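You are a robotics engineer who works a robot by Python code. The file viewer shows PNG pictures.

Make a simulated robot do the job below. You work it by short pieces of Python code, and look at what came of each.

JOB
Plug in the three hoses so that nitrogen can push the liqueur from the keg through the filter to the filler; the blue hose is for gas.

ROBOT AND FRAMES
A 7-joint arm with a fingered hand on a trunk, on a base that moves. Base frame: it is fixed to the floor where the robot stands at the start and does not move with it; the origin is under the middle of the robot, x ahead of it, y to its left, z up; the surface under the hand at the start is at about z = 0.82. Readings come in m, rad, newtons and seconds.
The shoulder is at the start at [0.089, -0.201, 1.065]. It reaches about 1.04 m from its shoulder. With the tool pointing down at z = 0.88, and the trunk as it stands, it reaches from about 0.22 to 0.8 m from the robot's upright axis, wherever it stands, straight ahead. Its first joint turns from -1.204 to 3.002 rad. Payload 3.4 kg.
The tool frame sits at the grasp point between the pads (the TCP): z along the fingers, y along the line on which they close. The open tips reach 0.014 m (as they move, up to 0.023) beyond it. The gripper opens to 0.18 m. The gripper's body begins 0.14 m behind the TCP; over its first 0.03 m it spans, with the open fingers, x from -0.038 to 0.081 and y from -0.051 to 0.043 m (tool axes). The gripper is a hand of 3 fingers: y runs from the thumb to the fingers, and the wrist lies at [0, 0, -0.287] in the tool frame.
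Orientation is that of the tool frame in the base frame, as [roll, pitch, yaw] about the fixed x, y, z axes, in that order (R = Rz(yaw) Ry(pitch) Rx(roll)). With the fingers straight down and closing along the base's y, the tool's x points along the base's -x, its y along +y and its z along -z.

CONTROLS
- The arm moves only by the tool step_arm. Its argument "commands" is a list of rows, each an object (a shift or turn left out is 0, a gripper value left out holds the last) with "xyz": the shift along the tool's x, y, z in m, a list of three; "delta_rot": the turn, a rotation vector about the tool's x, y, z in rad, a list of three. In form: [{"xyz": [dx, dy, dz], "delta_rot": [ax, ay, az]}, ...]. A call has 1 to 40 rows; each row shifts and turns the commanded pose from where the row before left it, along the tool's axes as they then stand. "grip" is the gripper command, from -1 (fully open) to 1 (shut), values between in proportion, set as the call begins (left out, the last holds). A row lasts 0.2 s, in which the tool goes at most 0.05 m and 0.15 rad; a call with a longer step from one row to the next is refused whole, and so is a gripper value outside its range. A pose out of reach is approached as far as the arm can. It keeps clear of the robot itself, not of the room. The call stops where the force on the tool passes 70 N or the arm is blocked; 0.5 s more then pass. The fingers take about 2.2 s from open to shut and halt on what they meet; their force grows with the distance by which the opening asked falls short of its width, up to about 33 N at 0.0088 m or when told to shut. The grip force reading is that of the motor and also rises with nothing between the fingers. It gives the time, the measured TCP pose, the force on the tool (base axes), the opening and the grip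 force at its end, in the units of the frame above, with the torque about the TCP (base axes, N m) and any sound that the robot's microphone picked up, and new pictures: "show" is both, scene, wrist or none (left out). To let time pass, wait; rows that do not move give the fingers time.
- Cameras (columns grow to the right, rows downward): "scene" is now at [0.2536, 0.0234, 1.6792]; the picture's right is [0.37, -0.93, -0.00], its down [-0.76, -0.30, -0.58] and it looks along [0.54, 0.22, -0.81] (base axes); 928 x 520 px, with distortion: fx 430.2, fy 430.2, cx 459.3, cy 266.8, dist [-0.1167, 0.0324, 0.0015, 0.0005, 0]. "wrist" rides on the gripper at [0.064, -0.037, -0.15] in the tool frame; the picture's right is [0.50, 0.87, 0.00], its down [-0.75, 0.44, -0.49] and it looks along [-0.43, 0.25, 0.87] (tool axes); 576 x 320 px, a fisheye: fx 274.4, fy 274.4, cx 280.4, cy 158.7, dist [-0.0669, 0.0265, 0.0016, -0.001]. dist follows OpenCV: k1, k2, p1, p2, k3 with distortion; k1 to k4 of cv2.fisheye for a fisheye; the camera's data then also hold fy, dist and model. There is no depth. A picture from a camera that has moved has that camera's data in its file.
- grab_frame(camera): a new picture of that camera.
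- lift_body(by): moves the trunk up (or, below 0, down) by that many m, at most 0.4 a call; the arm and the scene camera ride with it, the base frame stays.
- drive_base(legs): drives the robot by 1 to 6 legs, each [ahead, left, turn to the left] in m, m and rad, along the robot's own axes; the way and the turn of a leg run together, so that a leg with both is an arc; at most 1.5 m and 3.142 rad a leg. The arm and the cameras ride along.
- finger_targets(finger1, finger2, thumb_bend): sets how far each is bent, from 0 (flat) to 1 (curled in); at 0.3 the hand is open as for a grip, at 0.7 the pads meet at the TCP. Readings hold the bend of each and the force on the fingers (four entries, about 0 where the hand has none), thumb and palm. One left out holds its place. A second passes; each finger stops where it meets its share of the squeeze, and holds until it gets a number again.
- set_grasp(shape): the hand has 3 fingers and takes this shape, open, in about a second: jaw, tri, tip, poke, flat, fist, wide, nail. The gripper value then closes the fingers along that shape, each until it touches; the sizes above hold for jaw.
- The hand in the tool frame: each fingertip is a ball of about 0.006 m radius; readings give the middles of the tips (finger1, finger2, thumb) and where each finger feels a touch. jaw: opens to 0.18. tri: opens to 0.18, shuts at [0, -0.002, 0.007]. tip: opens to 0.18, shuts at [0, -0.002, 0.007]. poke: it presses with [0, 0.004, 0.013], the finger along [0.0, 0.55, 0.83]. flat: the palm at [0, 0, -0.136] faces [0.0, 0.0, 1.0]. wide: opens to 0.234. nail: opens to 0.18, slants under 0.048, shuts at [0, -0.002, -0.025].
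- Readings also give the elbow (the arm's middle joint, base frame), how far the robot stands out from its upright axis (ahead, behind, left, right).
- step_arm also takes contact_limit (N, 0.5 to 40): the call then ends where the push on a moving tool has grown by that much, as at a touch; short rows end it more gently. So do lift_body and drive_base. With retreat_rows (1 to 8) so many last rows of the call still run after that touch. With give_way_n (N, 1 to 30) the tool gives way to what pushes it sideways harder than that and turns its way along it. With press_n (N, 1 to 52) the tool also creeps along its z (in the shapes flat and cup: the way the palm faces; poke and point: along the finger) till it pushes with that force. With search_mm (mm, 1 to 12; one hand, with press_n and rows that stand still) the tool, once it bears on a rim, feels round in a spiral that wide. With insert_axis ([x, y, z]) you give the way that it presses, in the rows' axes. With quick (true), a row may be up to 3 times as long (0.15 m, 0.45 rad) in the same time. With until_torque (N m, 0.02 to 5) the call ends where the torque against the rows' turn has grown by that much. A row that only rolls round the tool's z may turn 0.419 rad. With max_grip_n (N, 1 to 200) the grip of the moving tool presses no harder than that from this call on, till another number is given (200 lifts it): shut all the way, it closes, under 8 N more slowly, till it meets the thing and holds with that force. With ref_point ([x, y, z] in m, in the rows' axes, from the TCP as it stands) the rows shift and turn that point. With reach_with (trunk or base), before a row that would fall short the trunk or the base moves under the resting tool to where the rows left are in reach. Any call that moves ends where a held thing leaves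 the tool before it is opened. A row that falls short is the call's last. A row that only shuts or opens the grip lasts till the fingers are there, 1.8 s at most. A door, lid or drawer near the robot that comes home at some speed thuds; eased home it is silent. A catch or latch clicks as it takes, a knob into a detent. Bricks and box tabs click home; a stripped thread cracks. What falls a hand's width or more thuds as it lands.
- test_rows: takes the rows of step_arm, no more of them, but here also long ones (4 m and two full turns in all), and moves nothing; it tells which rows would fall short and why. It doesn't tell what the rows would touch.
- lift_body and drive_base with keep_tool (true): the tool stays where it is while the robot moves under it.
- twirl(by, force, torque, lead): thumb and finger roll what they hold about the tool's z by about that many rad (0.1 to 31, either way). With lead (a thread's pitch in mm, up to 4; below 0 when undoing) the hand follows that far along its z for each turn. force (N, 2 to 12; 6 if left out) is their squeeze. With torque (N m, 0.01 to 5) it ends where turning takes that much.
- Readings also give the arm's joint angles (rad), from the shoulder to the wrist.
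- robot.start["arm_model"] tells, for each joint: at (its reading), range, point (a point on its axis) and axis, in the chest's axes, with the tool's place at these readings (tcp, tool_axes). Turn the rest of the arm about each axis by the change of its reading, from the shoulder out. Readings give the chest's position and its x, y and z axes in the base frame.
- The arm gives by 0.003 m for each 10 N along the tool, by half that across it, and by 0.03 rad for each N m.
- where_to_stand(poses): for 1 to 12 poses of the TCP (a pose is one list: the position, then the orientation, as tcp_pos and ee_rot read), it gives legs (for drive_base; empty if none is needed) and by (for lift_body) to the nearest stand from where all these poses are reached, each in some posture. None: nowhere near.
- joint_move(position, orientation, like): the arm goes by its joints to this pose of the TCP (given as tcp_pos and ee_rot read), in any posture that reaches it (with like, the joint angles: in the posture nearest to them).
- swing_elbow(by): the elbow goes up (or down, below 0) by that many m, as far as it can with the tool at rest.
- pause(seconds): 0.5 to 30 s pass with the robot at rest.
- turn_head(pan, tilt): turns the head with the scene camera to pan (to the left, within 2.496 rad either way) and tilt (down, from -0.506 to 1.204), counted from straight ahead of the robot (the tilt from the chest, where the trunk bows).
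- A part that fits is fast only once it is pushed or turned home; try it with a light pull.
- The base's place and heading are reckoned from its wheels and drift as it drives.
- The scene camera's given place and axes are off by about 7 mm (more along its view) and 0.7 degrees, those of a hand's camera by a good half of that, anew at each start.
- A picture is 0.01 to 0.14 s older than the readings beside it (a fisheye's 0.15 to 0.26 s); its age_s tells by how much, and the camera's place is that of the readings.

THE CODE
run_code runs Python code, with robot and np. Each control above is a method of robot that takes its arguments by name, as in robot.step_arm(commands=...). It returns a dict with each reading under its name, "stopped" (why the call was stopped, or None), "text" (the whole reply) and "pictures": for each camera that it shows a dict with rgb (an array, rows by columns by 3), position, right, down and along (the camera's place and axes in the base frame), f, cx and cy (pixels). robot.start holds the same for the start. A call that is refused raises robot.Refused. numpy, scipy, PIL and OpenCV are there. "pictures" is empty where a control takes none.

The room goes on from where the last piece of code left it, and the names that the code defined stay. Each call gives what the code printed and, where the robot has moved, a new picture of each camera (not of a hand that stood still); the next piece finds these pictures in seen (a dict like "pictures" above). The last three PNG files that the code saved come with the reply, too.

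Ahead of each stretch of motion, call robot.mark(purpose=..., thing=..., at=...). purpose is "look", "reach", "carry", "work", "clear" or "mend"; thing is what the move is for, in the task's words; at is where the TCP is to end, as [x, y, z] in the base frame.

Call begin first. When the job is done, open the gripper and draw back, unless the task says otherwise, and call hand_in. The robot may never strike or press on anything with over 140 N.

Request:
begin()

```text
The code runs in /workdir/runs/start0.
t: 0.0
tcp_pos: [0.5179, -0.0832, 1.2145]
ee_rot: [3.139, -0.002, 3.141]
force: [0.3, 0.0, -0.2]
torque: [-0.01, -0.01, 0.03]
finger_gap: 0.1799
gripper_force: 0.0
shape: jaw
bend: [0.3, 0.3, 0.3]
finger forces: [0.0, 0.0, 0.0, 0.0, 0.0, 0.0]
fingertips: [[0.0833, 0.0476, 0.0066], [-0.0839, 0.0475, 0.0064], [-0.0002, -0.0964, 0.0067]]
joint angles: [2.67, 0.44, -1.784, 1.185, -0.892, 2.011, 2.386]
elbow: [0.3276, -0.3369, 1.3356]
trunk travel left (down, up): [-0.175, 0.367]
robot x, y, heading: [-0.0003, 0.0014, 0.002]
stands out: [0.623, 0.255, 0.236, 0.421]
chest position: [0.0729, -0.0042, 1.0678]
chest axes: [[0.9722, 0.0008, -0.2342], [0.0, 1.0, 0.0033], [0.2342, -0.0032, 0.9722]]
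head pan, tilt: [0.382, 0.946]
at 0 s; pictures: scene, wrist
```

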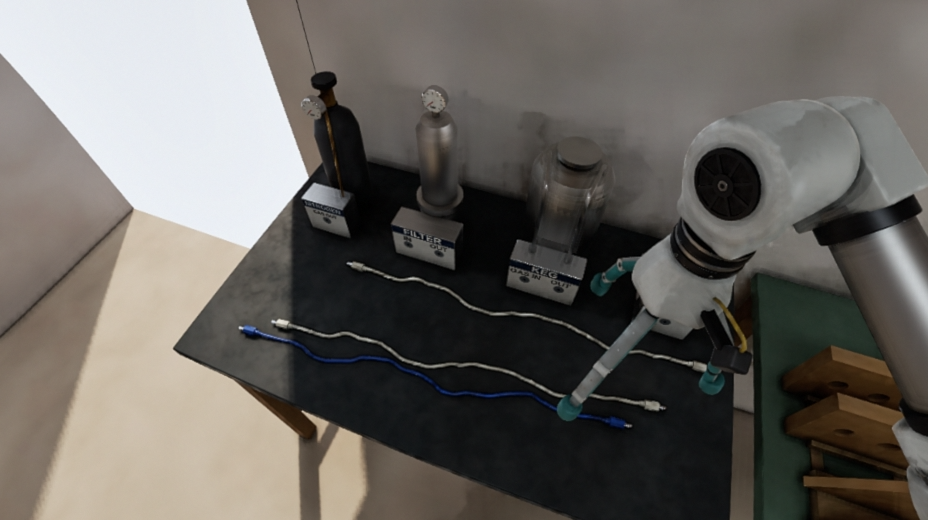

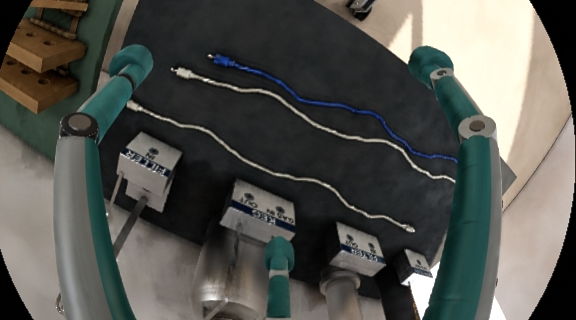

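```python
from PIL import Image
import cv2, json
S=robot.start
for k,v in S.items():
    if k not in('pictures','text'): print(k,v)
for c,p in S['pictures'].items():
    print(c,{k:v for k,v in p.items() if k!='rgb'})
im=S['pictures']['scene']['rgb']
Image.fromarray(im[50:330,270:750]).resize((1920,1120),Image.LANCZOS).save('a.png')
Image.fromarray(im[230:460,220:750]).resize((2120,920),Image.LANCZOS).save('b.png')
Image.fromarray(S['pictures']['wrist']['rgb']).resize((1728,960),Image.LANCZOS).save('c.png')
```

```text
stopped None
t 0.0
tcp_pos [0.5179, -0.0832, 1.2145]
ee_rot [3.139, -0.002, 3.141]
force [0.3, 0.0, -0.2]
torque [-0.01, -0.01, 0.03]
finger_gap 0.1799
gripper_force 0.0
shape jaw
bend [0.3, 0.3, 0.3]
finger forces [0.0, 0.0, 0.0, 0.0, 0.0, 0.0]
fingertips [[0.0833, 0.0476, 0.0066], [-0.0839, 0.0475, 0.0064], [-0.0002, -0.0964, 0.0067]]
joint angles [2.67, 0.44, -1.784, 1.185, -0.892, 2.011, 2.386]
elbow [0.3276, -0.3369, 1.3356]
trunk travel left (down, up) [-0.175, 0.367]
robot x, y, heading [-0.0003, 0.0014, 0.002]
stands out [0.623, 0.255, 0.236, 0.421]
chest position [0.0729, -0.0042, 1.0678]
chest axes [[0.9722, 0.0008, -0.2342], [0.0, 1.0, 0.0033], [0.2342, -0.0032, 0.9722]]
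head pan, tilt [0.382, 0.946]
arm_model {'at': [2.66966, 0.43947, -1.78442, 1.18578, -0.89117, 2.00992, 2.38604], 'range': [[-1.15192, 2.96706], [-0.40143, 2.56563], [-2.56563, 2.56563], [0.03491, 2.51327], [-2.86234, 2.86234], [-2.00713, 2.00713], [-3.00197, 3.00197]], 'point': [[0.0153, -0.1225, 0.0002], [0.0153, -0.1975, 0.0005], [0.0623, -0.2463, 0.0939], [0.1843, -0.3319, 0.3206], [0.249, -0.28, 0.4046], [0.3236, -0.0748, 0.5274], [0.3367, -0.0751, 0.474]], 'axis': [[-0.0008, -1.0, 0.0032], [0.8926, -0.0021, -0.4509], [0.4077, -0.4232, 0.8091], [-0.8315, 0.1941, 0.5205], [0.5028, 0.6613, 0.5567], [-0.7063, 0.6856, -0.1765], [0.2373, -0.0056, -0.9714]], 'slides': [False, False, False, False, False, False, False], 'tcp': [0.3918, -0.0764, 0.2484], 'tool_axes': [[-0.9714, 0.0, -0.2373], [0.0013, 1.0, -0.0055], [0.2373, -0.0056, -0.9714]]}
scene {'position': array([0.2536, 0.0234, 1.6792]), 'right': array([ 0.3734, -0.9277, -0.0046]), 'down': array([-0.7552, -0.3011, -0.5822]), 'along': array([ 0.5387,  0.2209, -0.813 ]), 'f': 430.2, 'cx': 459.3, 'cy': 266.8, 'fy': 430.2, 'dist': array([-0.1167,  0.0324,  0.0015,  0.0005,  0.    ]), 'model': 'radial', 'age_s': 0.133}
wrist {'position': array([ 0.4547, -0.1208,  1.3657]), 'right': array([-0.499 ,  0.8666,  0.003 ]), 'down': array([0.7551, 0.4331, 0.4922]), 'along': array([ 0.4252,  0.2479, -0.8705]), 'f': 274.4, 'cx': 280.4, 'cy': 158.7, 'fy': 274.4, 'dist': array([-0.0669,  0.0265,  0.0016, -0.001 ]), 'model': 'fisheye', 'age_s': 0.221}
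at 0 s; pictures: a.png, c.png
```

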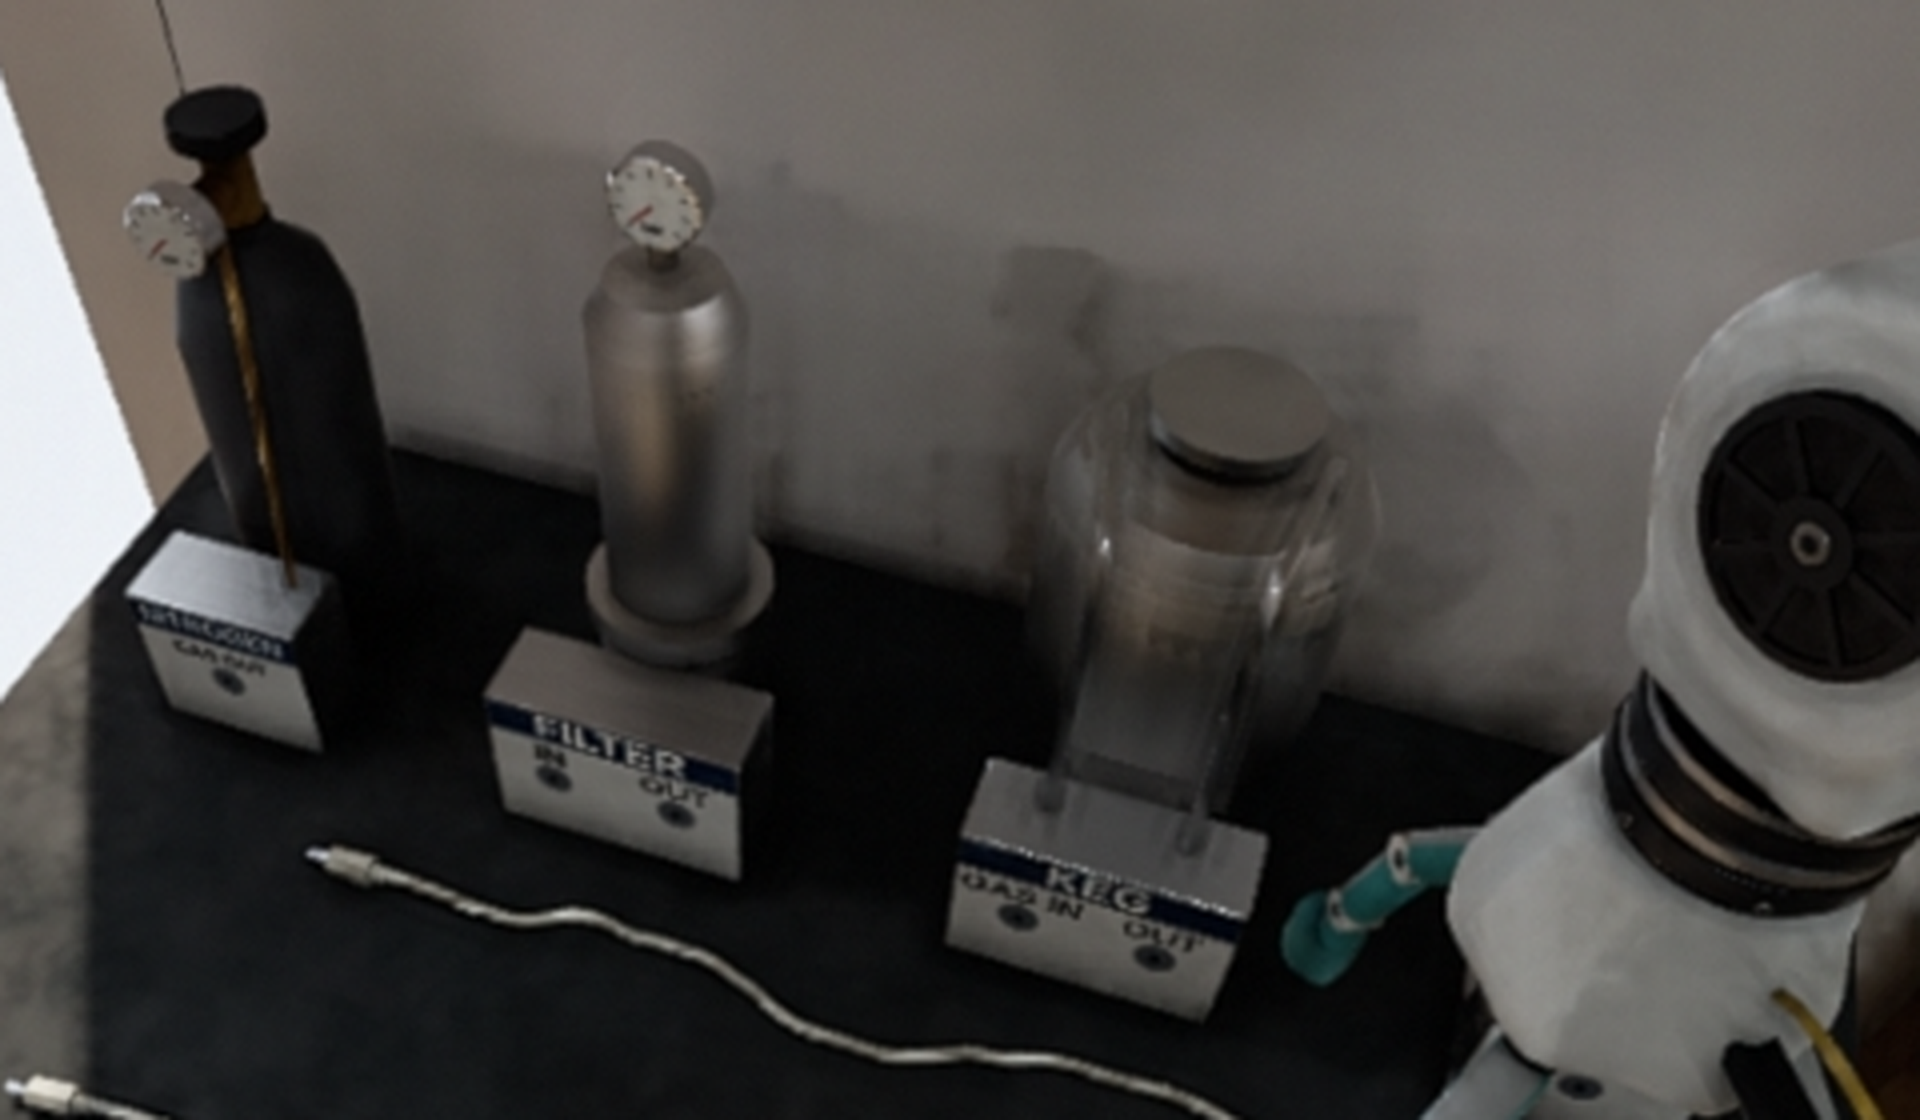

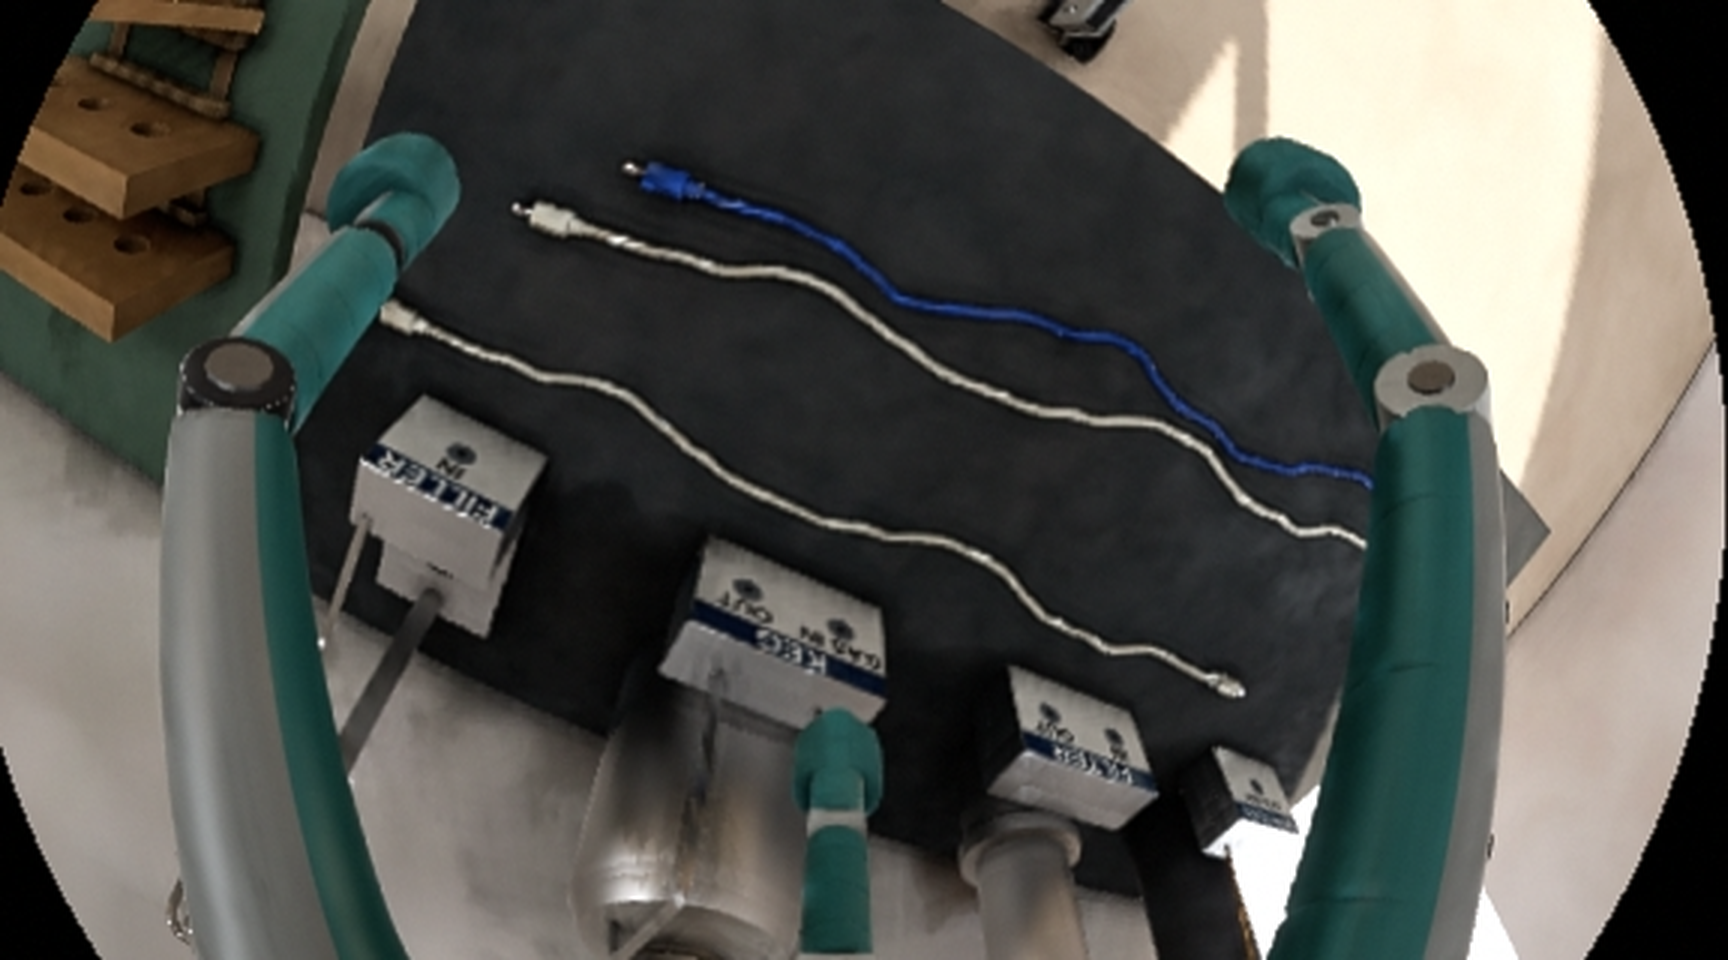

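View /workdir/runs/start0/b.png

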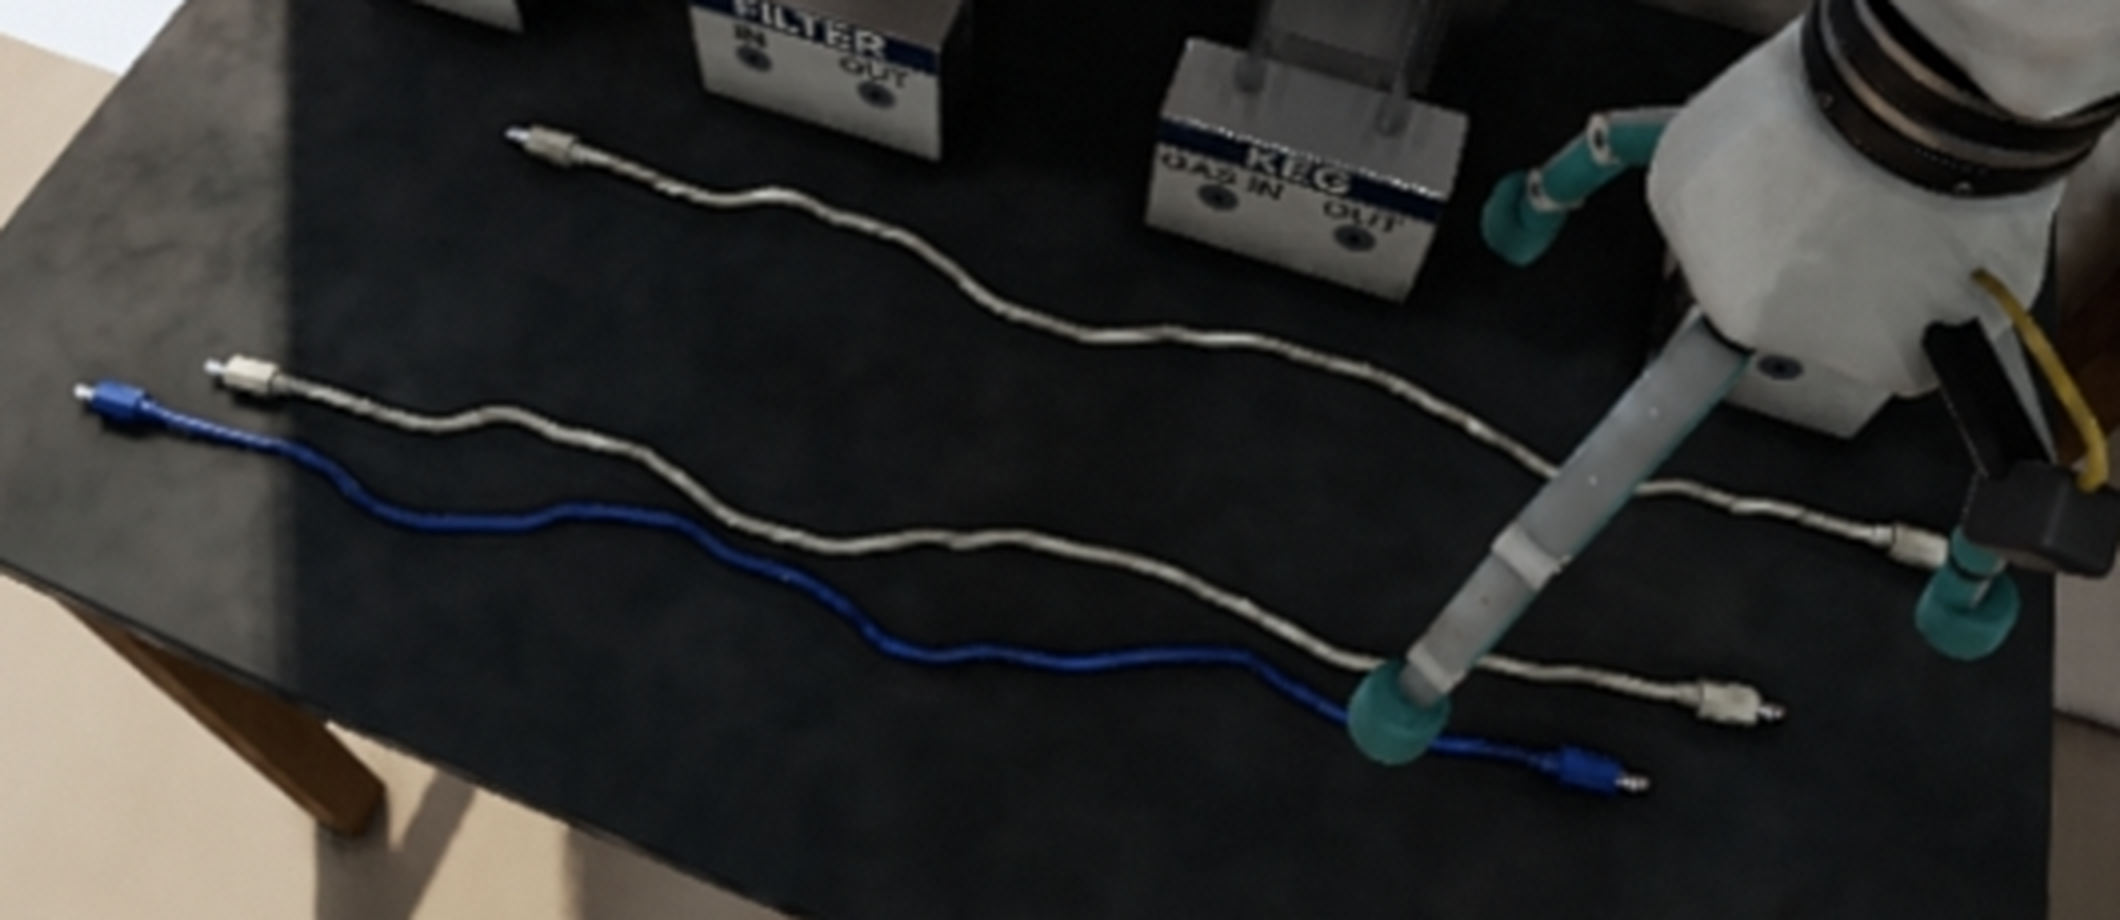

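```python
from scipy.spatial.transform import Rotation as Rot
np.set_printoptions(precision=4,suppress=True,linewidth=160)
def Kof(p): return np.array([[p['f'],0,p['cx']],[0,p['fy'],p['cy']],[0,0,1.]])
def Rcam(p):
    M=np.array([p['right'],p['down'],p['along']],float).T
    u,s,vt=np.linalg.svd(M); return u@vt
def ray(p,uv):
    pt=np.array(uv,float).reshape(1,1,2)
    if p['model']=='fisheye': n=cv2.fisheye.undistortPoints(pt,Kof(p),np.array(p['dist'],float).reshape(4,1))
    else: n=cv2.undistortPointsIter(pt,Kof(p),np.array(p['dist'],float),None,None,(3,100,1e-9))
    d=Rcam(p)@np.array([n[0,0,0],n[0,0,1],1.]); return np.array(p['position'],float),d/np.linalg.norm(d)
def proj(p,X):
    X=np.atleast_2d(np.array(X,float)); c=(X-p['position'])@Rcam(p)
    if p['model']=='fisheye':
        r=np.hypot(c[:,0],c[:,1]); th=np.arctan2(r,c[:,2]); k=p['dist']
        td=th*(1+k[0]*th**2+k[1]*th**4+k[2]*th**6+k[3]*th**8); s=td/np.maximum(r,1e-12)
        o=np.c_[p['f']*c[:,0]*s+p['cx'],p['fy']*c[:,1]*s+p['cy']]
    else:
        o=cv2.projectPoints(c.reshape(-1,1,3),np.zeros(3),np.zeros(3),Kof(p),np.array(p['dist'],float))[0].reshape(-1,2)
    return o[0] if len(o)==1 else o
def onz(p,uv,z):
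    o,d=ray(p,uv); return o+d*(z-o[2])/d[2]
def onplane(p,uv,P,n):
    o,d=ray(p,uv); return o+d*np.dot(np.array(P)-o,n)/np.dot(d,n)
def tri(*obs):
    A=np.zeros((3,3));b=np.zeros(3);rs=[]
    for p,uv in obs:
        o,d=ray(p,uv);M=np.eye(3)-np.outer(d,d);A+=M;b+=M@o;rs.append((M,o))
    X=np.linalg.solve(A,b);return X,np.array([np.linalg.norm(M@(X-o)) for M,o in rs])
def crop(p,x0,y0,w,h,s,name,gamma=1.0,marks=(),step=10):
    im=p['rgb'] if isinstance(p,dict) else p
    x0=int(max(0,min(x0,im.shape[1]-w)));y0=int(max(0,min(y0,im.shape[0]-h)))
    c=im[y0:y0+h,x0:x0+w].astype(np.float32)/255
    c=cv2.resize(c,None,fx=s,fy=s,interpolation=cv2.INTER_CUBIC)
    c=(np.clip(c,0,1)**gamma*255).astype(np.uint8).copy()
    for x in range((x0//step+1)*step,x0+w,step):
        X=int((x-x0+.5)*s);cv2.line(c,(X,0),(X,8),(255,255,0),1);cv2.putText(c,str(x),(X-12,20),0,.38,(255,255,0),1)
    for y in range((y0//step+1)*step,y0+h,step):
        Y=int((y-y0+.5)*s);cv2.line(c,(0,Y),(8,Y),(255,255,0),1);cv2.putText(c,str(y),(10,Y+4),0,.38,(255,255,0),1)
    for m in marks:
        cv2.drawMarker(c,(int((m[0]-x0+.5)*s),int((m[1]-y0+.5)*s)),(255,0,0),cv2.MARKER_CROSS,9,1)
    if name: Image.fromarray(c).save(name)
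    return c
s0=S['pictures']['scene'];w0=S['pictures']['wrist']
def A(x,y): return (270+(x+.5)/4-.5,50+(y+.5)/4-.5)
def C(x,y): return ((x+.5)/3-.5,(y+.5)/3-.5)
pts={'N2':(A(229,682),C(1257,787)),'Fin':(A(553,777),C(1113,738)),'Fout':(A(676,814),C(1049,712)),'Kin':(A(1018,916),C(839,629)),'Kout':(A(1154,957),C(747,590)),'Fill':(A(1580,1086),C(461,453)),
'keg bl':(A(946,942),C(882,609)),'keg br':(A(1203,1020),C(708,537)),'filt bl':(A(506,809),C(1131,712)),'filt br':(A(739,881),C(1010,666)),'N2 br':(A(322,750),C(1213,747)),
'keg tl':(A(962,835),C(886,697)),'keg tr':(A(1248,917),C(688,617)),'w1 L tip':(A(308,854),C(1244,692)),'blueR tip':((632,426),C(626,168)),'w2R tip':((665,408),C(514,208))}
for k,(a,b) in pts.items(): print(k,*tri((s0,a),(w0,b)))
c1=crop(s0,230,305,80,45,12,None,.7);c2=crop(s0,595,390,80,45,12,None,.7)
c3=crop(w0,160,45,80,45,12,None,.7);c4=crop(s0,335,245,80,45,12,None,.7)
Image.fromarray(np.vstack([np.hstack([c1,c2]),np.hstack([c3,c4])])).save('a.png')
```

```text
N2 [0.8047 0.6122 0.8711] [0.0039 0.0039]
Fin [0.8155 0.3876 0.8632] [0.0032 0.0032]
Fout [0.8187 0.3078 0.8588] [0.002 0.002]
Kin [0.8319 0.0961 0.8466] [0.0016 0.0016]
Kout [0.8377 0.0142 0.8408] [0.0016 0.0016]
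Fill [ 0.91   -0.2638  0.7452] [0.0017 0.0017]
keg bl [0.8255 0.1351 0.8042] [0.0006 0.0006]
keg br [ 0.8445 -0.0256  0.7842] [0.0022 0.0022]
filt bl [0.8107 0.424  0.8182] [0.0023 0.0023]
filt br [0.8118 0.2642 0.8226] [0.003 0.003]
N2 br [0.808  0.5564 0.8234] [0.0037 0.0037]
keg tl [0.8274 0.1353 0.9114] [0.0014 0.0014]
keg tr [ 0.8417 -0.0274  0.8986] [0.0011 0.0011]
w1 L tip [0.7291 0.5196 0.8266] [0.0031 0.0031]
blueR tip [ 0.5874 -0.2094  0.821 ] [0.0026 0.0026]
w2R tip [ 0.6539 -0.275   0.8068] [0.0046 0.0046]
at 0 s; pictures: a.png
```

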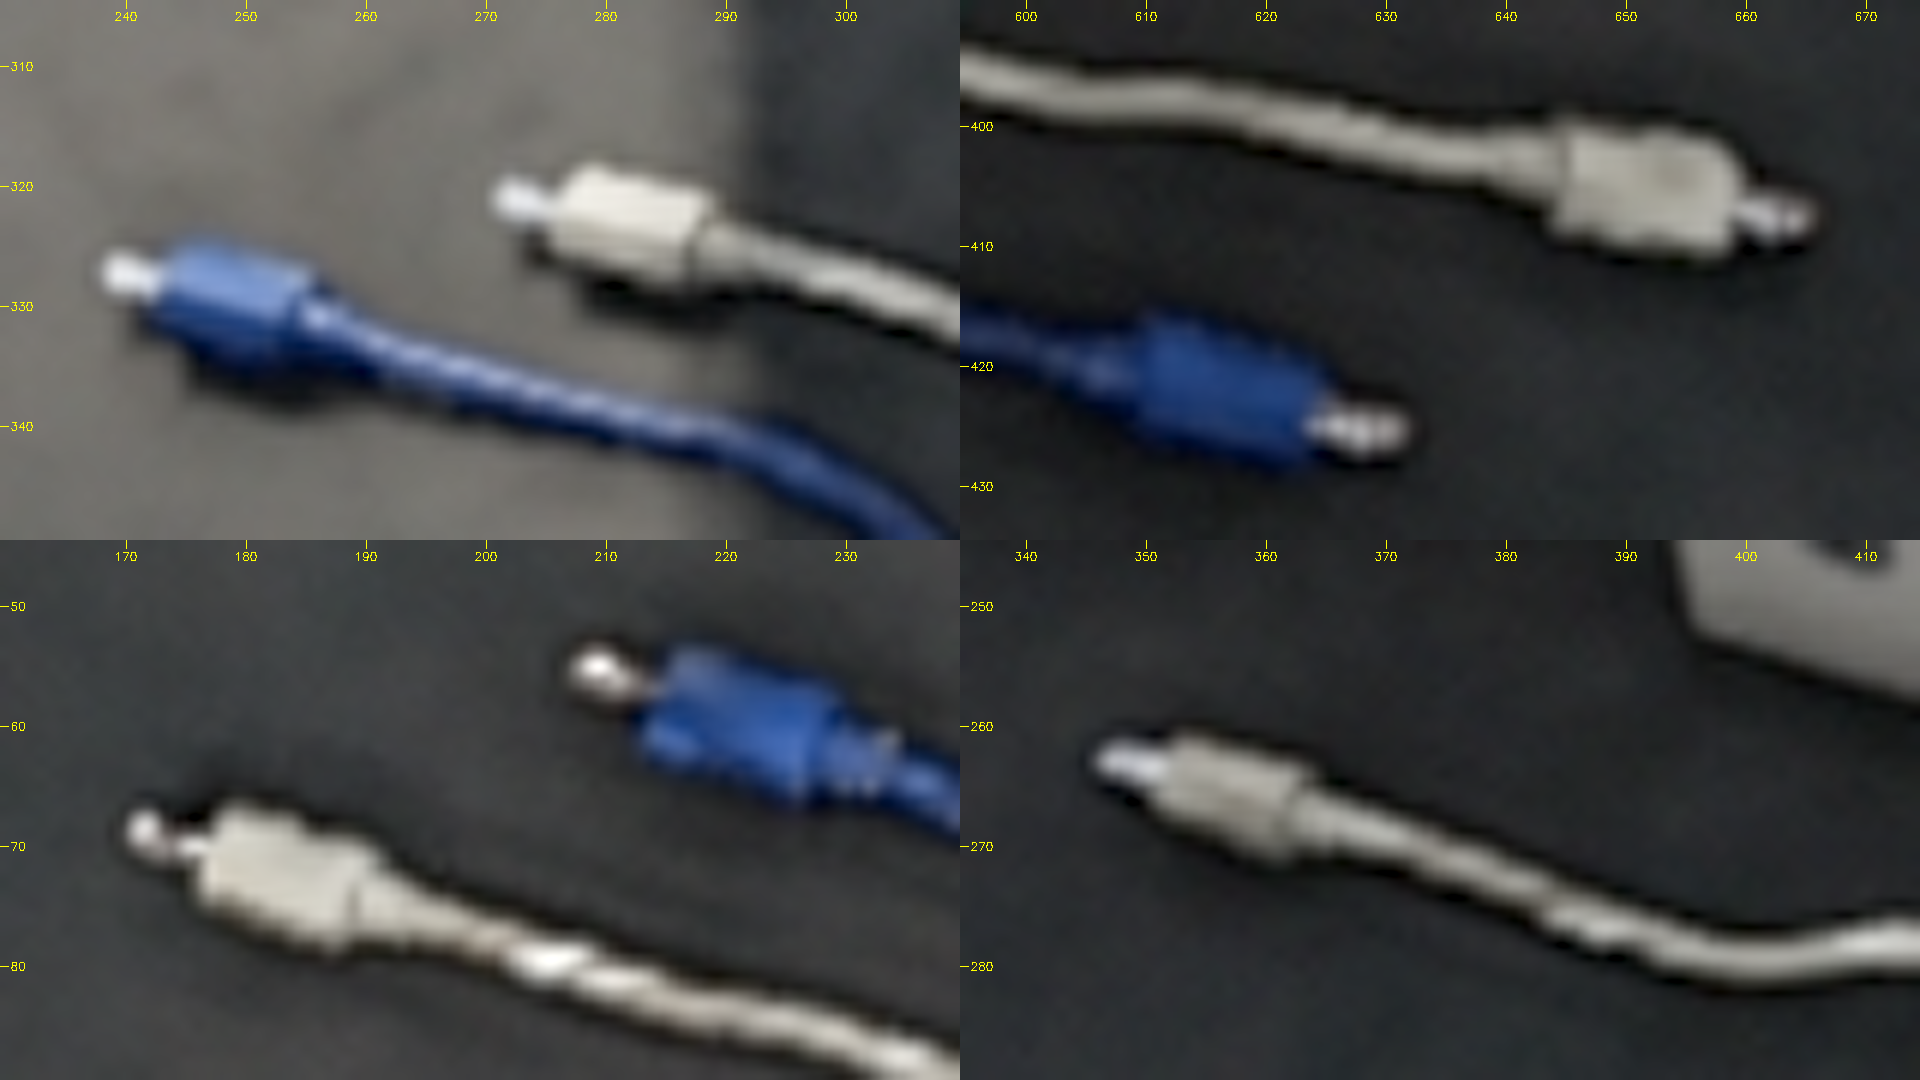

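```python
for k,(a,b) in pts.items():
    if ' b' in k: print(k,onz(s0,a,.82),onz(w0,b,.82))
print('fill bl/br',onz(w0,C(547,457),.82),onz(w0,C(423,395),.82),onz(s0,(220+1850/4,230+437/4),.82))
P={'blueL':[(238.3,327),(243,328.3),(254.5,331)],'w2L':[(270.7,320.8),(275.5,322),(287.5,324.5)],'w1L':[(345.7,262.7),(351.5,264),(363,267)],'blueR':[(632,425.7),(624.5,423.6),(610,420)],'w2R':[(665.7,407.8),(659,406.2),(644.5,404)]}
for k,v in P.items():
    X=[onz(s0,u,.829) for u in v];print(k,*X,np.linalg.norm(X[0]-X[1]),np.linalg.norm(X[2]-X[1]))
for k,v in {'blueR':[(207,54.5),(214,57.5),(228,61.8)],'w2R':[(170,68.3),(177,70.5),(190,74.5)],'w1R':[(128,103),(138,107)]}.items():
    X=[onz(w0,u,.829) for u in v];print('w',k,*X)
print('w1R',onz(s0,(220+1890/4,230+538/4),.829))
def topdown(p,z=.825,xr=(.35,1.05),yr=(-.5,.8),res=.001):
    xs=np.arange(xr[1],xr[0],-res);ys=np.arange(yr[1],yr[0],-res)
    X,Y=np.meshgrid(xs,ys,indexing='ij');uv=proj(p,np.c_[X.ravel(),Y.ravel(),np.full(X.size,z)]).reshape(len(xs),len(ys),2).astype(np.float32)
    im=cv2.remap(p['rgb'],uv[...,0],uv[...,1],cv2.INTER_CUBIC);im=((im/255.)**.7*255).astype(np.uint8)
    st=.1 if xr[1]-xr[0]>.3 else .02
    for x in np.arange(np.ceil(xr[0]/st)*st,xr[1],st):
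        r=int(round((xr[1]-x)/res));cv2.line(im,(0,r),(12,r),(255,255,0),1);cv2.putText(im,'%.2f'%x,(14,r+4),0,.4,(255,255,0))
    for y in np.arange(np.ceil(yr[0]/st)*st,yr[1],st):
        c=int(round((yr[1]-y)/res));cv2.line(im,(c,0),(c,12),(255,255,0),1);cv2.putText(im,'%.2f'%y,(c-14,24),0,.4,(255,255,0))
    return im
Image.fromarray(np.vstack([topdown(s0),topdown(w0)])).save('a.png')
```

```text
keg bl [0.8144 0.133  0.82  ] [0.8158 0.128  0.82  ]
keg br [ 0.8183 -0.0235  0.82  ] [ 0.8229 -0.0314  0.82  ]
filt bl [0.8068 0.4226 0.82  ] [0.8123 0.4233 0.82  ]
filt br [0.8099 0.2646 0.82  ] [0.817  0.2671 0.82  ]
N2 br [0.8059 0.5574 0.82  ] [0.8147 0.563  0.82  ]
fill bl/br [ 0.8216 -0.177   0.82  ] [ 0.8231 -0.2951  0.82  ] [ 0.8234 -0.2848  0.82  ]
blueL [0.4737 0.6604 0.829 ] [0.4753 0.6478 0.829 ] [0.4803 0.6181 0.829 ] 0.012709670455421663 0.0301163856134285
w2L [0.5167 0.5985 0.829 ] [0.5185 0.5861 0.829 ] [0.524  0.5561 0.829 ] 0.012562270290814368 0.030485003524310585
w1L [0.7246 0.52   0.829 ] [0.7265 0.5044 0.829 ] [0.7292 0.4732 0.829 ] 0.015706527413344478 0.031335075520994064
blueR [ 0.5862 -0.205   0.829 ] [ 0.5852 -0.19    0.829 ] [ 0.5821 -0.1612  0.829 ] 0.015023116131213156 0.029005215879048956
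w2R [ 0.6464 -0.2646  0.829 ] [ 0.645  -0.2509  0.829 ] [ 0.6391 -0.2217  0.829 ] 0.013766964132385717 0.029801071207618744
w blueR [ 0.583  -0.2138  0.829 ] [ 0.5823 -0.1977  0.829 ] [ 0.5775 -0.1679  0.829 ]
w w2R [ 0.6438 -0.2757  0.829 ] [ 0.6415 -0.2589  0.829 ] [ 0.637  -0.2285  0.829 ]
w w1R [ 0.7639 -0.3467  0.829 ] [ 0.7611 -0.3177  0.829 ]
w1R [ 0.7633 -0.3089  0.829 ]
at 0 s; pictures: a.png
```

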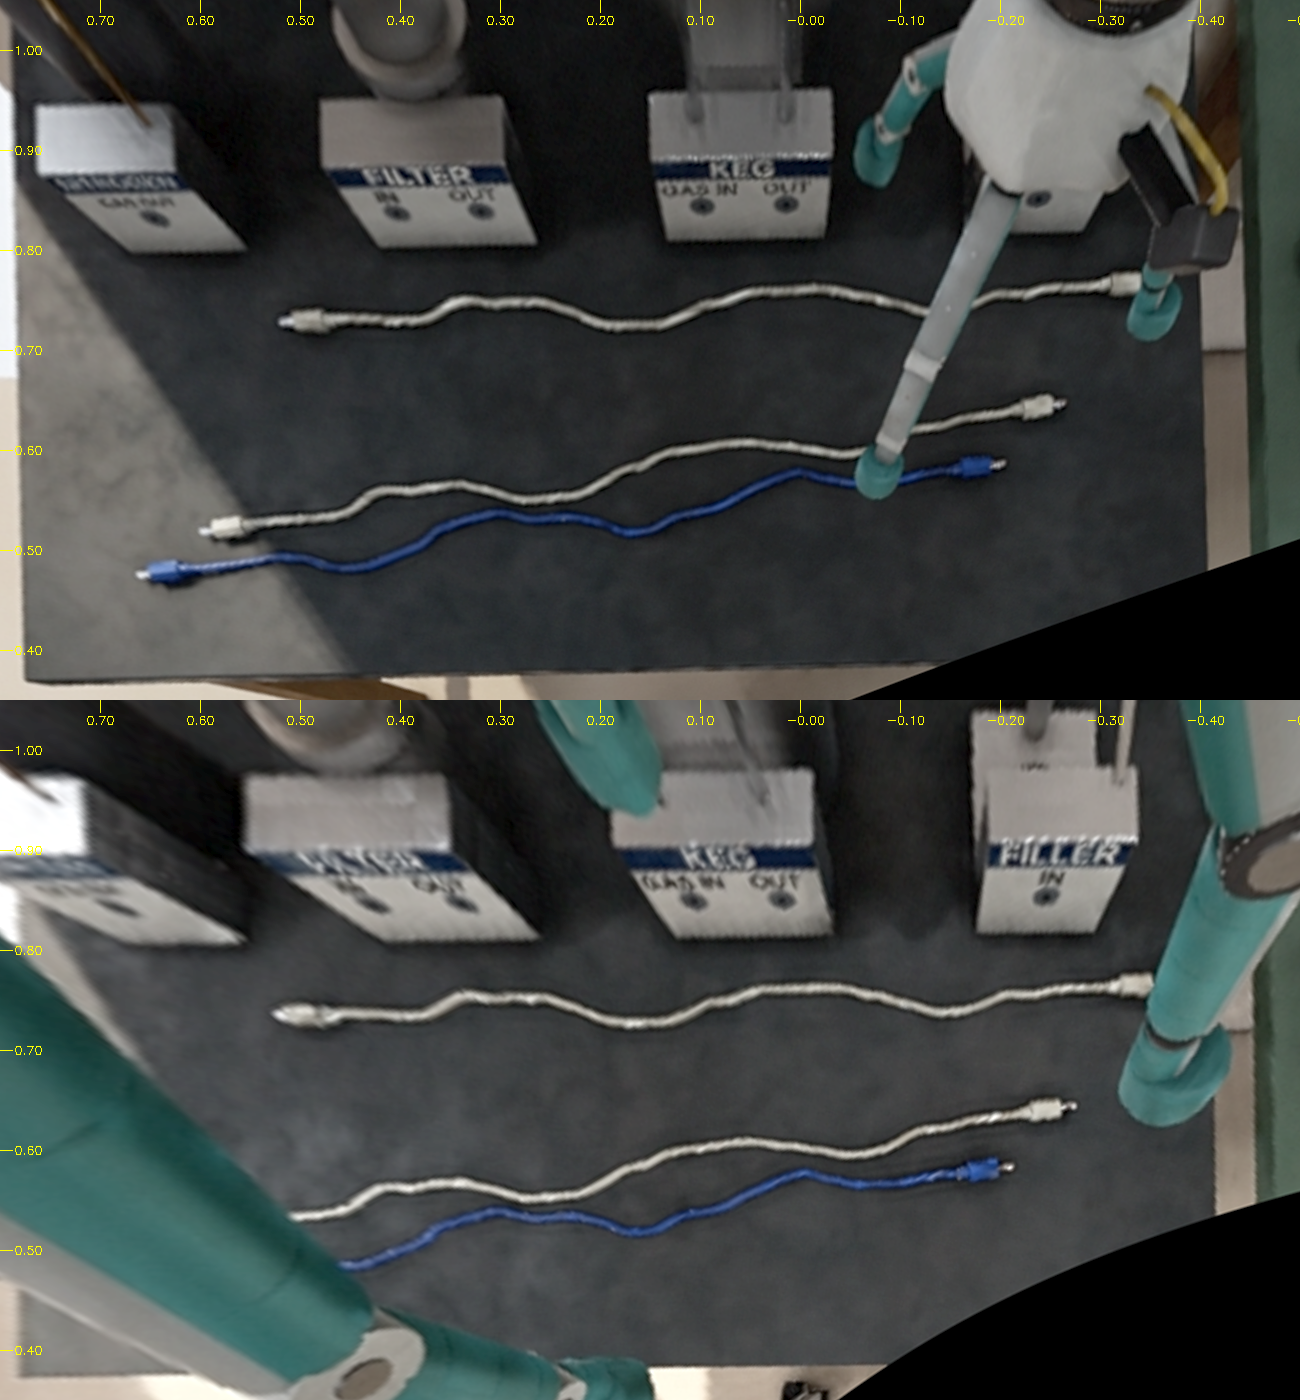

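```python
def Rof(r): return Rot.from_euler('xyz',r['ee_rot']).as_matrix()
def tipsW(r): return np.array(r['tcp_pos'])+np.array(r['fingertips'])@Rof(r).T
T=tipsW(S)
us=proj(s0,T);uw=proj(w0,T);print(us,uw)
row1=[crop(s0,u[0]-40,u[1]-55,80,80,8,None,.7,[u]) for u in us]
row2=[crop(w0,u[0]-50,u[1]-30,107,107,6,None,.7,[u])[:640,:640] for u in uw]
Image.fromarray(np.vstack([np.hstack(row1),np.hstack(row2)])).save('a.png')
print('wheel',onz(w0,C(1075,35),0.03))
print(robot.start['text'])
```

```text
[[571.7045 407.1281]
 [601.8375 289.0722]
 [706.7072 383.399 ]] [[412.4276  70.4665]
 [280.197  242.7822]
 [149.0859  70.9489]]
wheel [0.2077 0.1762 0.03  ]
t: 0.0
tcp_pos: [0.5179, -0.0832, 1.2145]
ee_rot: [3.139, -0.002, 3.141]
force: [0.3, 0.0, -0.2]
torque: [-0.01, -0.01, 0.03]
finger_gap: 0.1799
gripper_force: 0.0
shape: jaw
bend: [0.3, 0.3, 0.3]
finger forces: [0.0, 0.0, 0.0, 0.0, 0.0, 0.0]
fingertips: [[0.0833, 0.0476, 0.0066], [-0.0839, 0.0475, 0.0064], [-0.0002, -0.0964, 0.0067]]
joint angles: [2.67, 0.44, -1.784, 1.185, -0.892, 2.011, 2.386]
elbow: [0.3276, -0.3369, 1.3356]
trunk travel left (down, up): [-0.175, 0.367]
robot x, y, heading: [-0.0003, 0.0014, 0.002]
stands out: [0.623, 0.255, 0.236, 0.421]
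chest position: [0.0729, -0.0042, 1.0678]
chest axes: [[0.9722, 0.0008, -0.2342], [0.0, 1.0, 0.0033], [0.2342, -0.0032, 0.9722]]
head pan, tilt: [0.382, 0.946]
at 0 s; pictures: a.png
```

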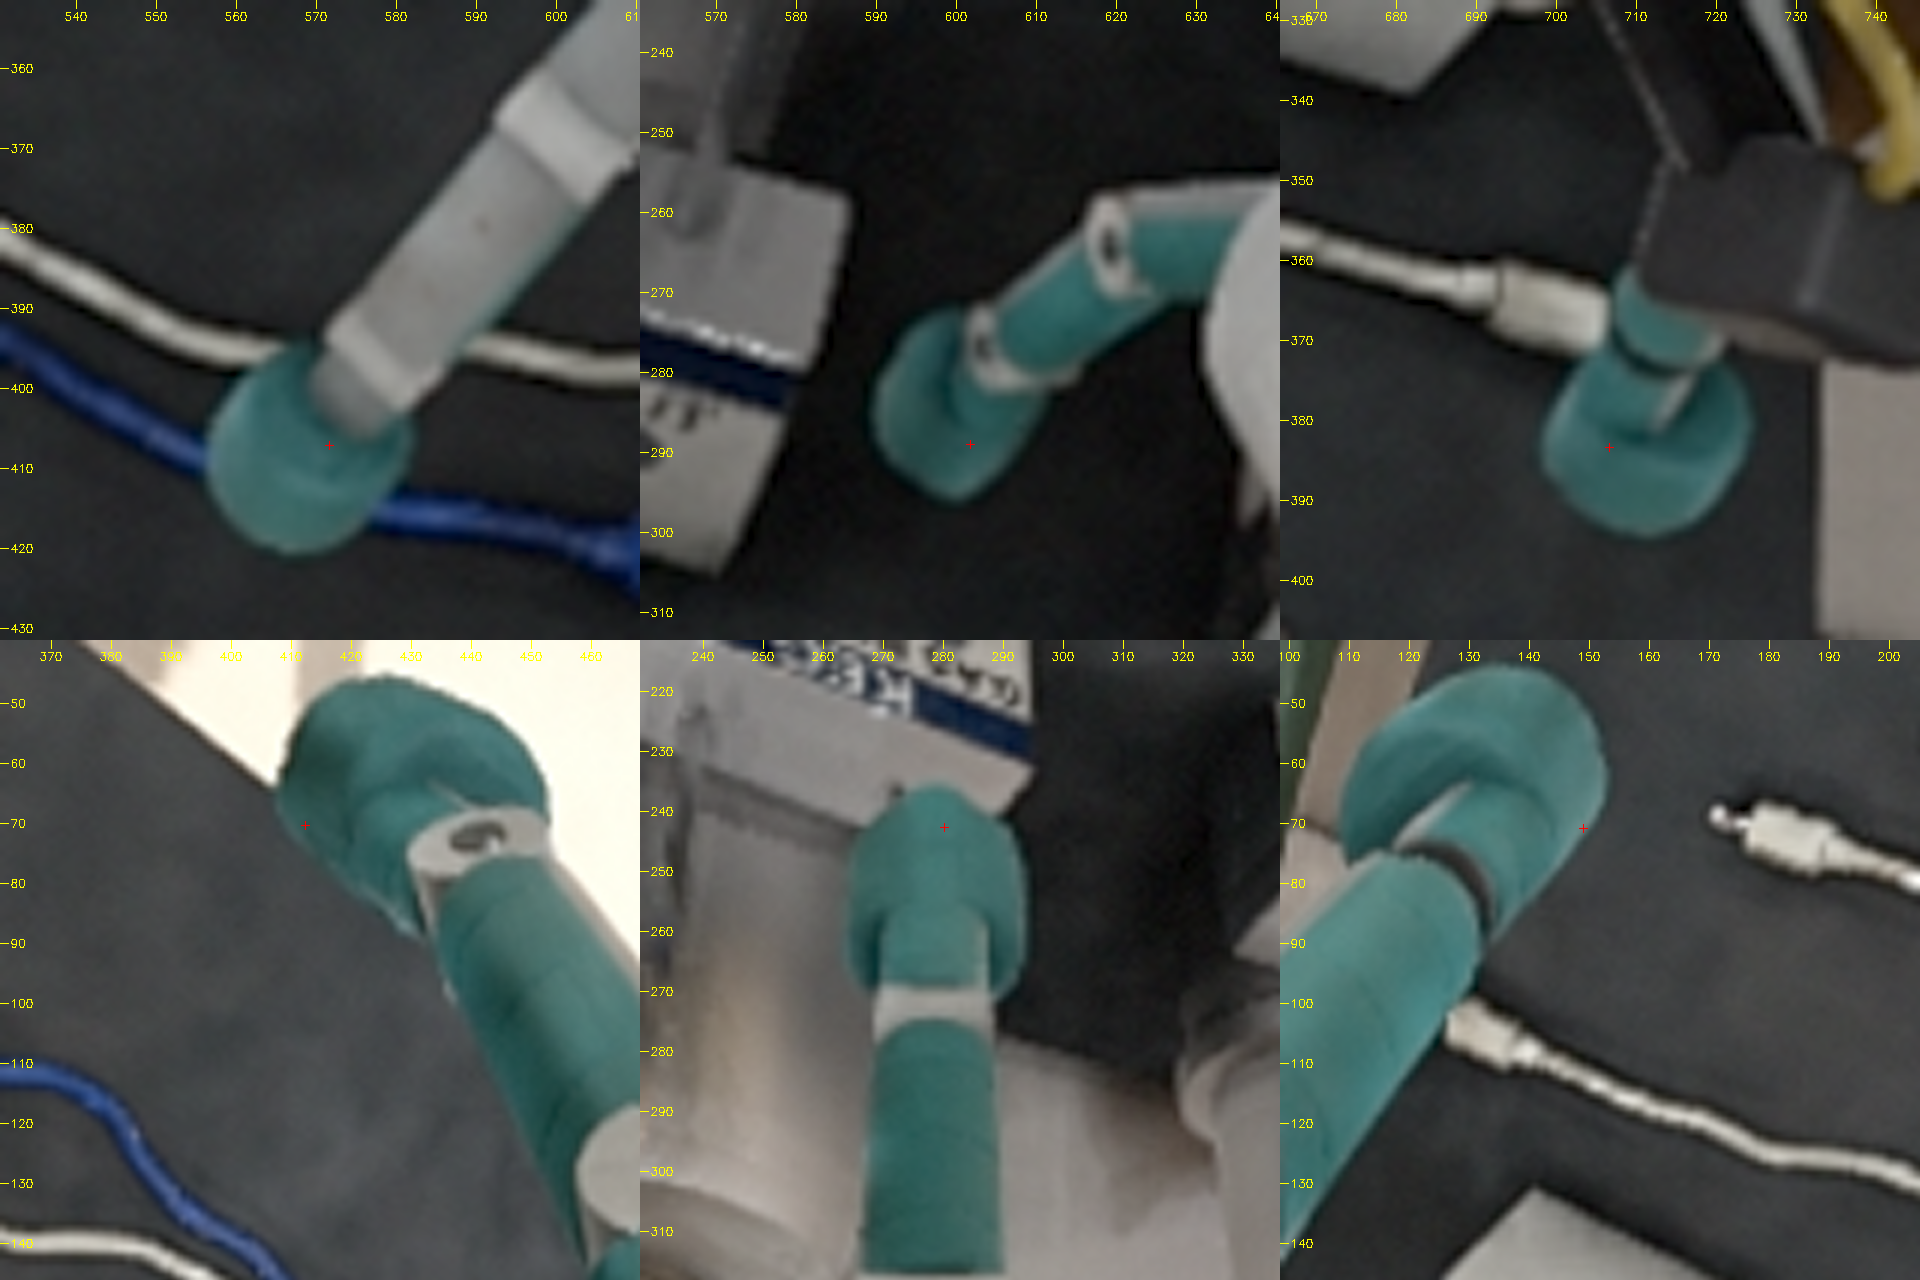

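```python
R0=Rof(S);p0=np.array(S['tcp_pos'])
for n,a,b in [('f1',(569,408),(430,66)),('f2',(600,284),(279,254)),('th',(711.5,383),(131,61)),('f2 dip',(606,277.5),(279,272)),('f2 pip',(622,263),(279,319)),('f1 dip',(577,396),(438,80)),('f1 pip',(599,369),(478,132))]:
    X,e=tri((s0,a),(w0,b));t=(X-p0)@R0;print(n,t,np.hypot(t[0],t[1]),e)
AM=S['arm_model']
q0=np.array(AM['at']);QR=np.array(AM['range']);PT=np.array(AM['point']);AX=np.array(AM['axis']);AX/=np.linalg.norm(AX,axis=1)[:,None]
TA=np.array(AM['tool_axes']).T
def fk(q,chest):
    cp,cR=chest
    R=np.eye(3);t=np.zeros(3);pts=[];axs=[]
    for i in range(7):
        pts.append(cp+cR@(R@PT[i]+t));axs.append(cR@R@AX[i])
        Ri=Rot.from_rotvec(AX[i]*(q[i]-q0[i])).as_matrix();ti=PT[i]-Ri@PT[i]
        t=R@ti+t;R=R@Ri
    return cp+cR@(R@np.array(AM['tcp'])+t),cR@R@TA,np.array(pts),np.array(axs)
def chestof(r): return np.array(r['chest position']),np.array(r['chest axes']).T
o=fk(q0,chestof(S));print(o[0],o[1],o[2],sep='\n')
for j in range(6):print(np.linalg.norm(PT[j+1]-PT[j]))
```

```text
f1 [ 0.0908  0.0508 -0.0049] 0.10407887714652143 [0.0013 0.0013]
f2 [-0.0898  0.0512  0.0017] 0.10340784815266266 [0.002 0.002]
th [ 0.0168 -0.0898 -0.0306] 0.09134460079591793 [0.0041 0.0041]
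f2 dip [-0.0846  0.0486 -0.0221] 0.09758443674224154 [0.0022 0.0022]
f2 pip [-0.0718  0.0413 -0.0724] 0.08281300069217631 [0.0019 0.0019]
f1 dip [ 0.0837  0.0483 -0.0252] 0.09661952216860879 [0.0019 0.0019]
f1 pip [ 0.0721  0.042  -0.0778] 0.08341839228591265 [0.0017 0.0017]
[ 0.512  -0.0811  1.2173]
[[-1.     -0.      0.0032]
 [-0.      1.     -0.0023]
 [-0.0032 -0.0024 -1.    ]]
[[ 0.0878 -0.1267  1.064 ]
 [ 0.0879 -0.2017  1.0641]
 [ 0.1555 -0.2508  1.1437]
 [ 0.3272 -0.337   1.3352]
 [ 0.4097 -0.2853  1.4019]
 [ 0.511  -0.0804  1.5045]
 [ 0.5113 -0.0805  1.4495]]
0.07500059999760003
0.1153863076798976
0.27130103206585854
0.11804956586112461
0.25050357282881214
0.054984179542846685
at 0 s; pictures: none, as the robot has not moved
```

```python
from scipy.optimize import least_squares
ez=np.array([0,0,1.])
def Rg(psi,alpha,phi):
    psi,alpha,phi=np.radians([psi,alpha,phi])
    d=np.array([np.cos(psi),np.sin(psi),0]);z=np.sin(alpha)*d-np.cos(alpha)*ez;f=np.cos(alpha)*d+np.sin(alpha)*ez
    g=np.cross(z,f)
    x=np.cos(phi)*f-np.sin(phi)*g;y=np.cross(z,x)
    return np.c_[x,y,z]
def pose(p,R): return [float(v) for v in list(p)+list(Rot.from_matrix(R).as_euler('xyz'))]
def ik(p,R,chest,qi,mid=0.0,it=60):
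    q=np.array(qi,float).copy();qm=QR.mean(1);hr=(QR[:,1]-QR[:,0])/2
    for k in range(it):
        P,Rc,pts,axs=fk(q,chest)
        e=np.r_[p-P,.3*Rot.from_matrix(R@Rc.T).as_rotvec()]
        J=np.vstack([np.cross(axs,P-pts).T,.3*axs.T])
        Jp=J.T@np.linalg.inv(J@J.T+1e-4*np.eye(6))
        u=(q-qm)/hr
        dq=Jp@e+(np.eye(7)-np.linalg.pinv(J)@J)@(-mid*u**5)
        n=np.abs(dq).max()
        if n>.3:dq*=.3/n
        q=np.clip(q+dq,QR[:,0]+.02,QR[:,1]-.02)
        if n<1e-4:break
    P,Rc,_,_=fk(q,chest)
    return q,np.linalg.norm(np.r_[p-P,.3*Rot.from_matrix(R@Rc.T).as_rotvec()])
print(Rg(0,0,180))
for al in (20,40):
  for phi in (90,150,180,210,270):
    ps=[pose([.763,-.325,.835],Rg(-85,al,phi)),pose([.80,-.233,.875],Rg(0,al,phi)),pose([.642,-.24,.835],Rg(-80,al,phi)),pose([.80,.012,.875],Rg(0,al,phi)),pose([.582,-.18,.835],Rg(-82,al,phi)),pose([.80,.092,.875],Rg(0,al,phi))]
    r=robot.where_to_stand(poses=ps);print(al,phi,r['text'][:300].replace('\n',' | '))
```

```text
[[-1.  0.  0.]
 [ 0.  1.  0.]
 [-0.  0. -1.]]
20 90 legs: [[0.075, 0.075, 0.0]] | by: 0.0
20 150 legs: [[0.075, 0.075, 0.0]] | by: 0.0
20 180 legs: [[0.075, 0.075, 0.0]] | by: 0.0
20 210 legs: [[0.075, 0.075, 0.0]] | by: 0.0
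20 270 legs: [[0.075, 0.075, 0.0]] | by: 0.0
40 90 legs: [[0.075, 0.0, 0.0]] | by: 0.0
40 150 legs: [[0.075, 0.0, 0.0]] | by: 0.0
40 180 legs: [[0.075, 0.0, 0.0]] | by: 0.0
40 210 legs: [[0.075, 0.0, 0.0]] | by: 0.0
40 270 legs: [[0.075, 0.0, 0.0]] | by: 0.0
at 0 s; pictures: scene, wrist
```

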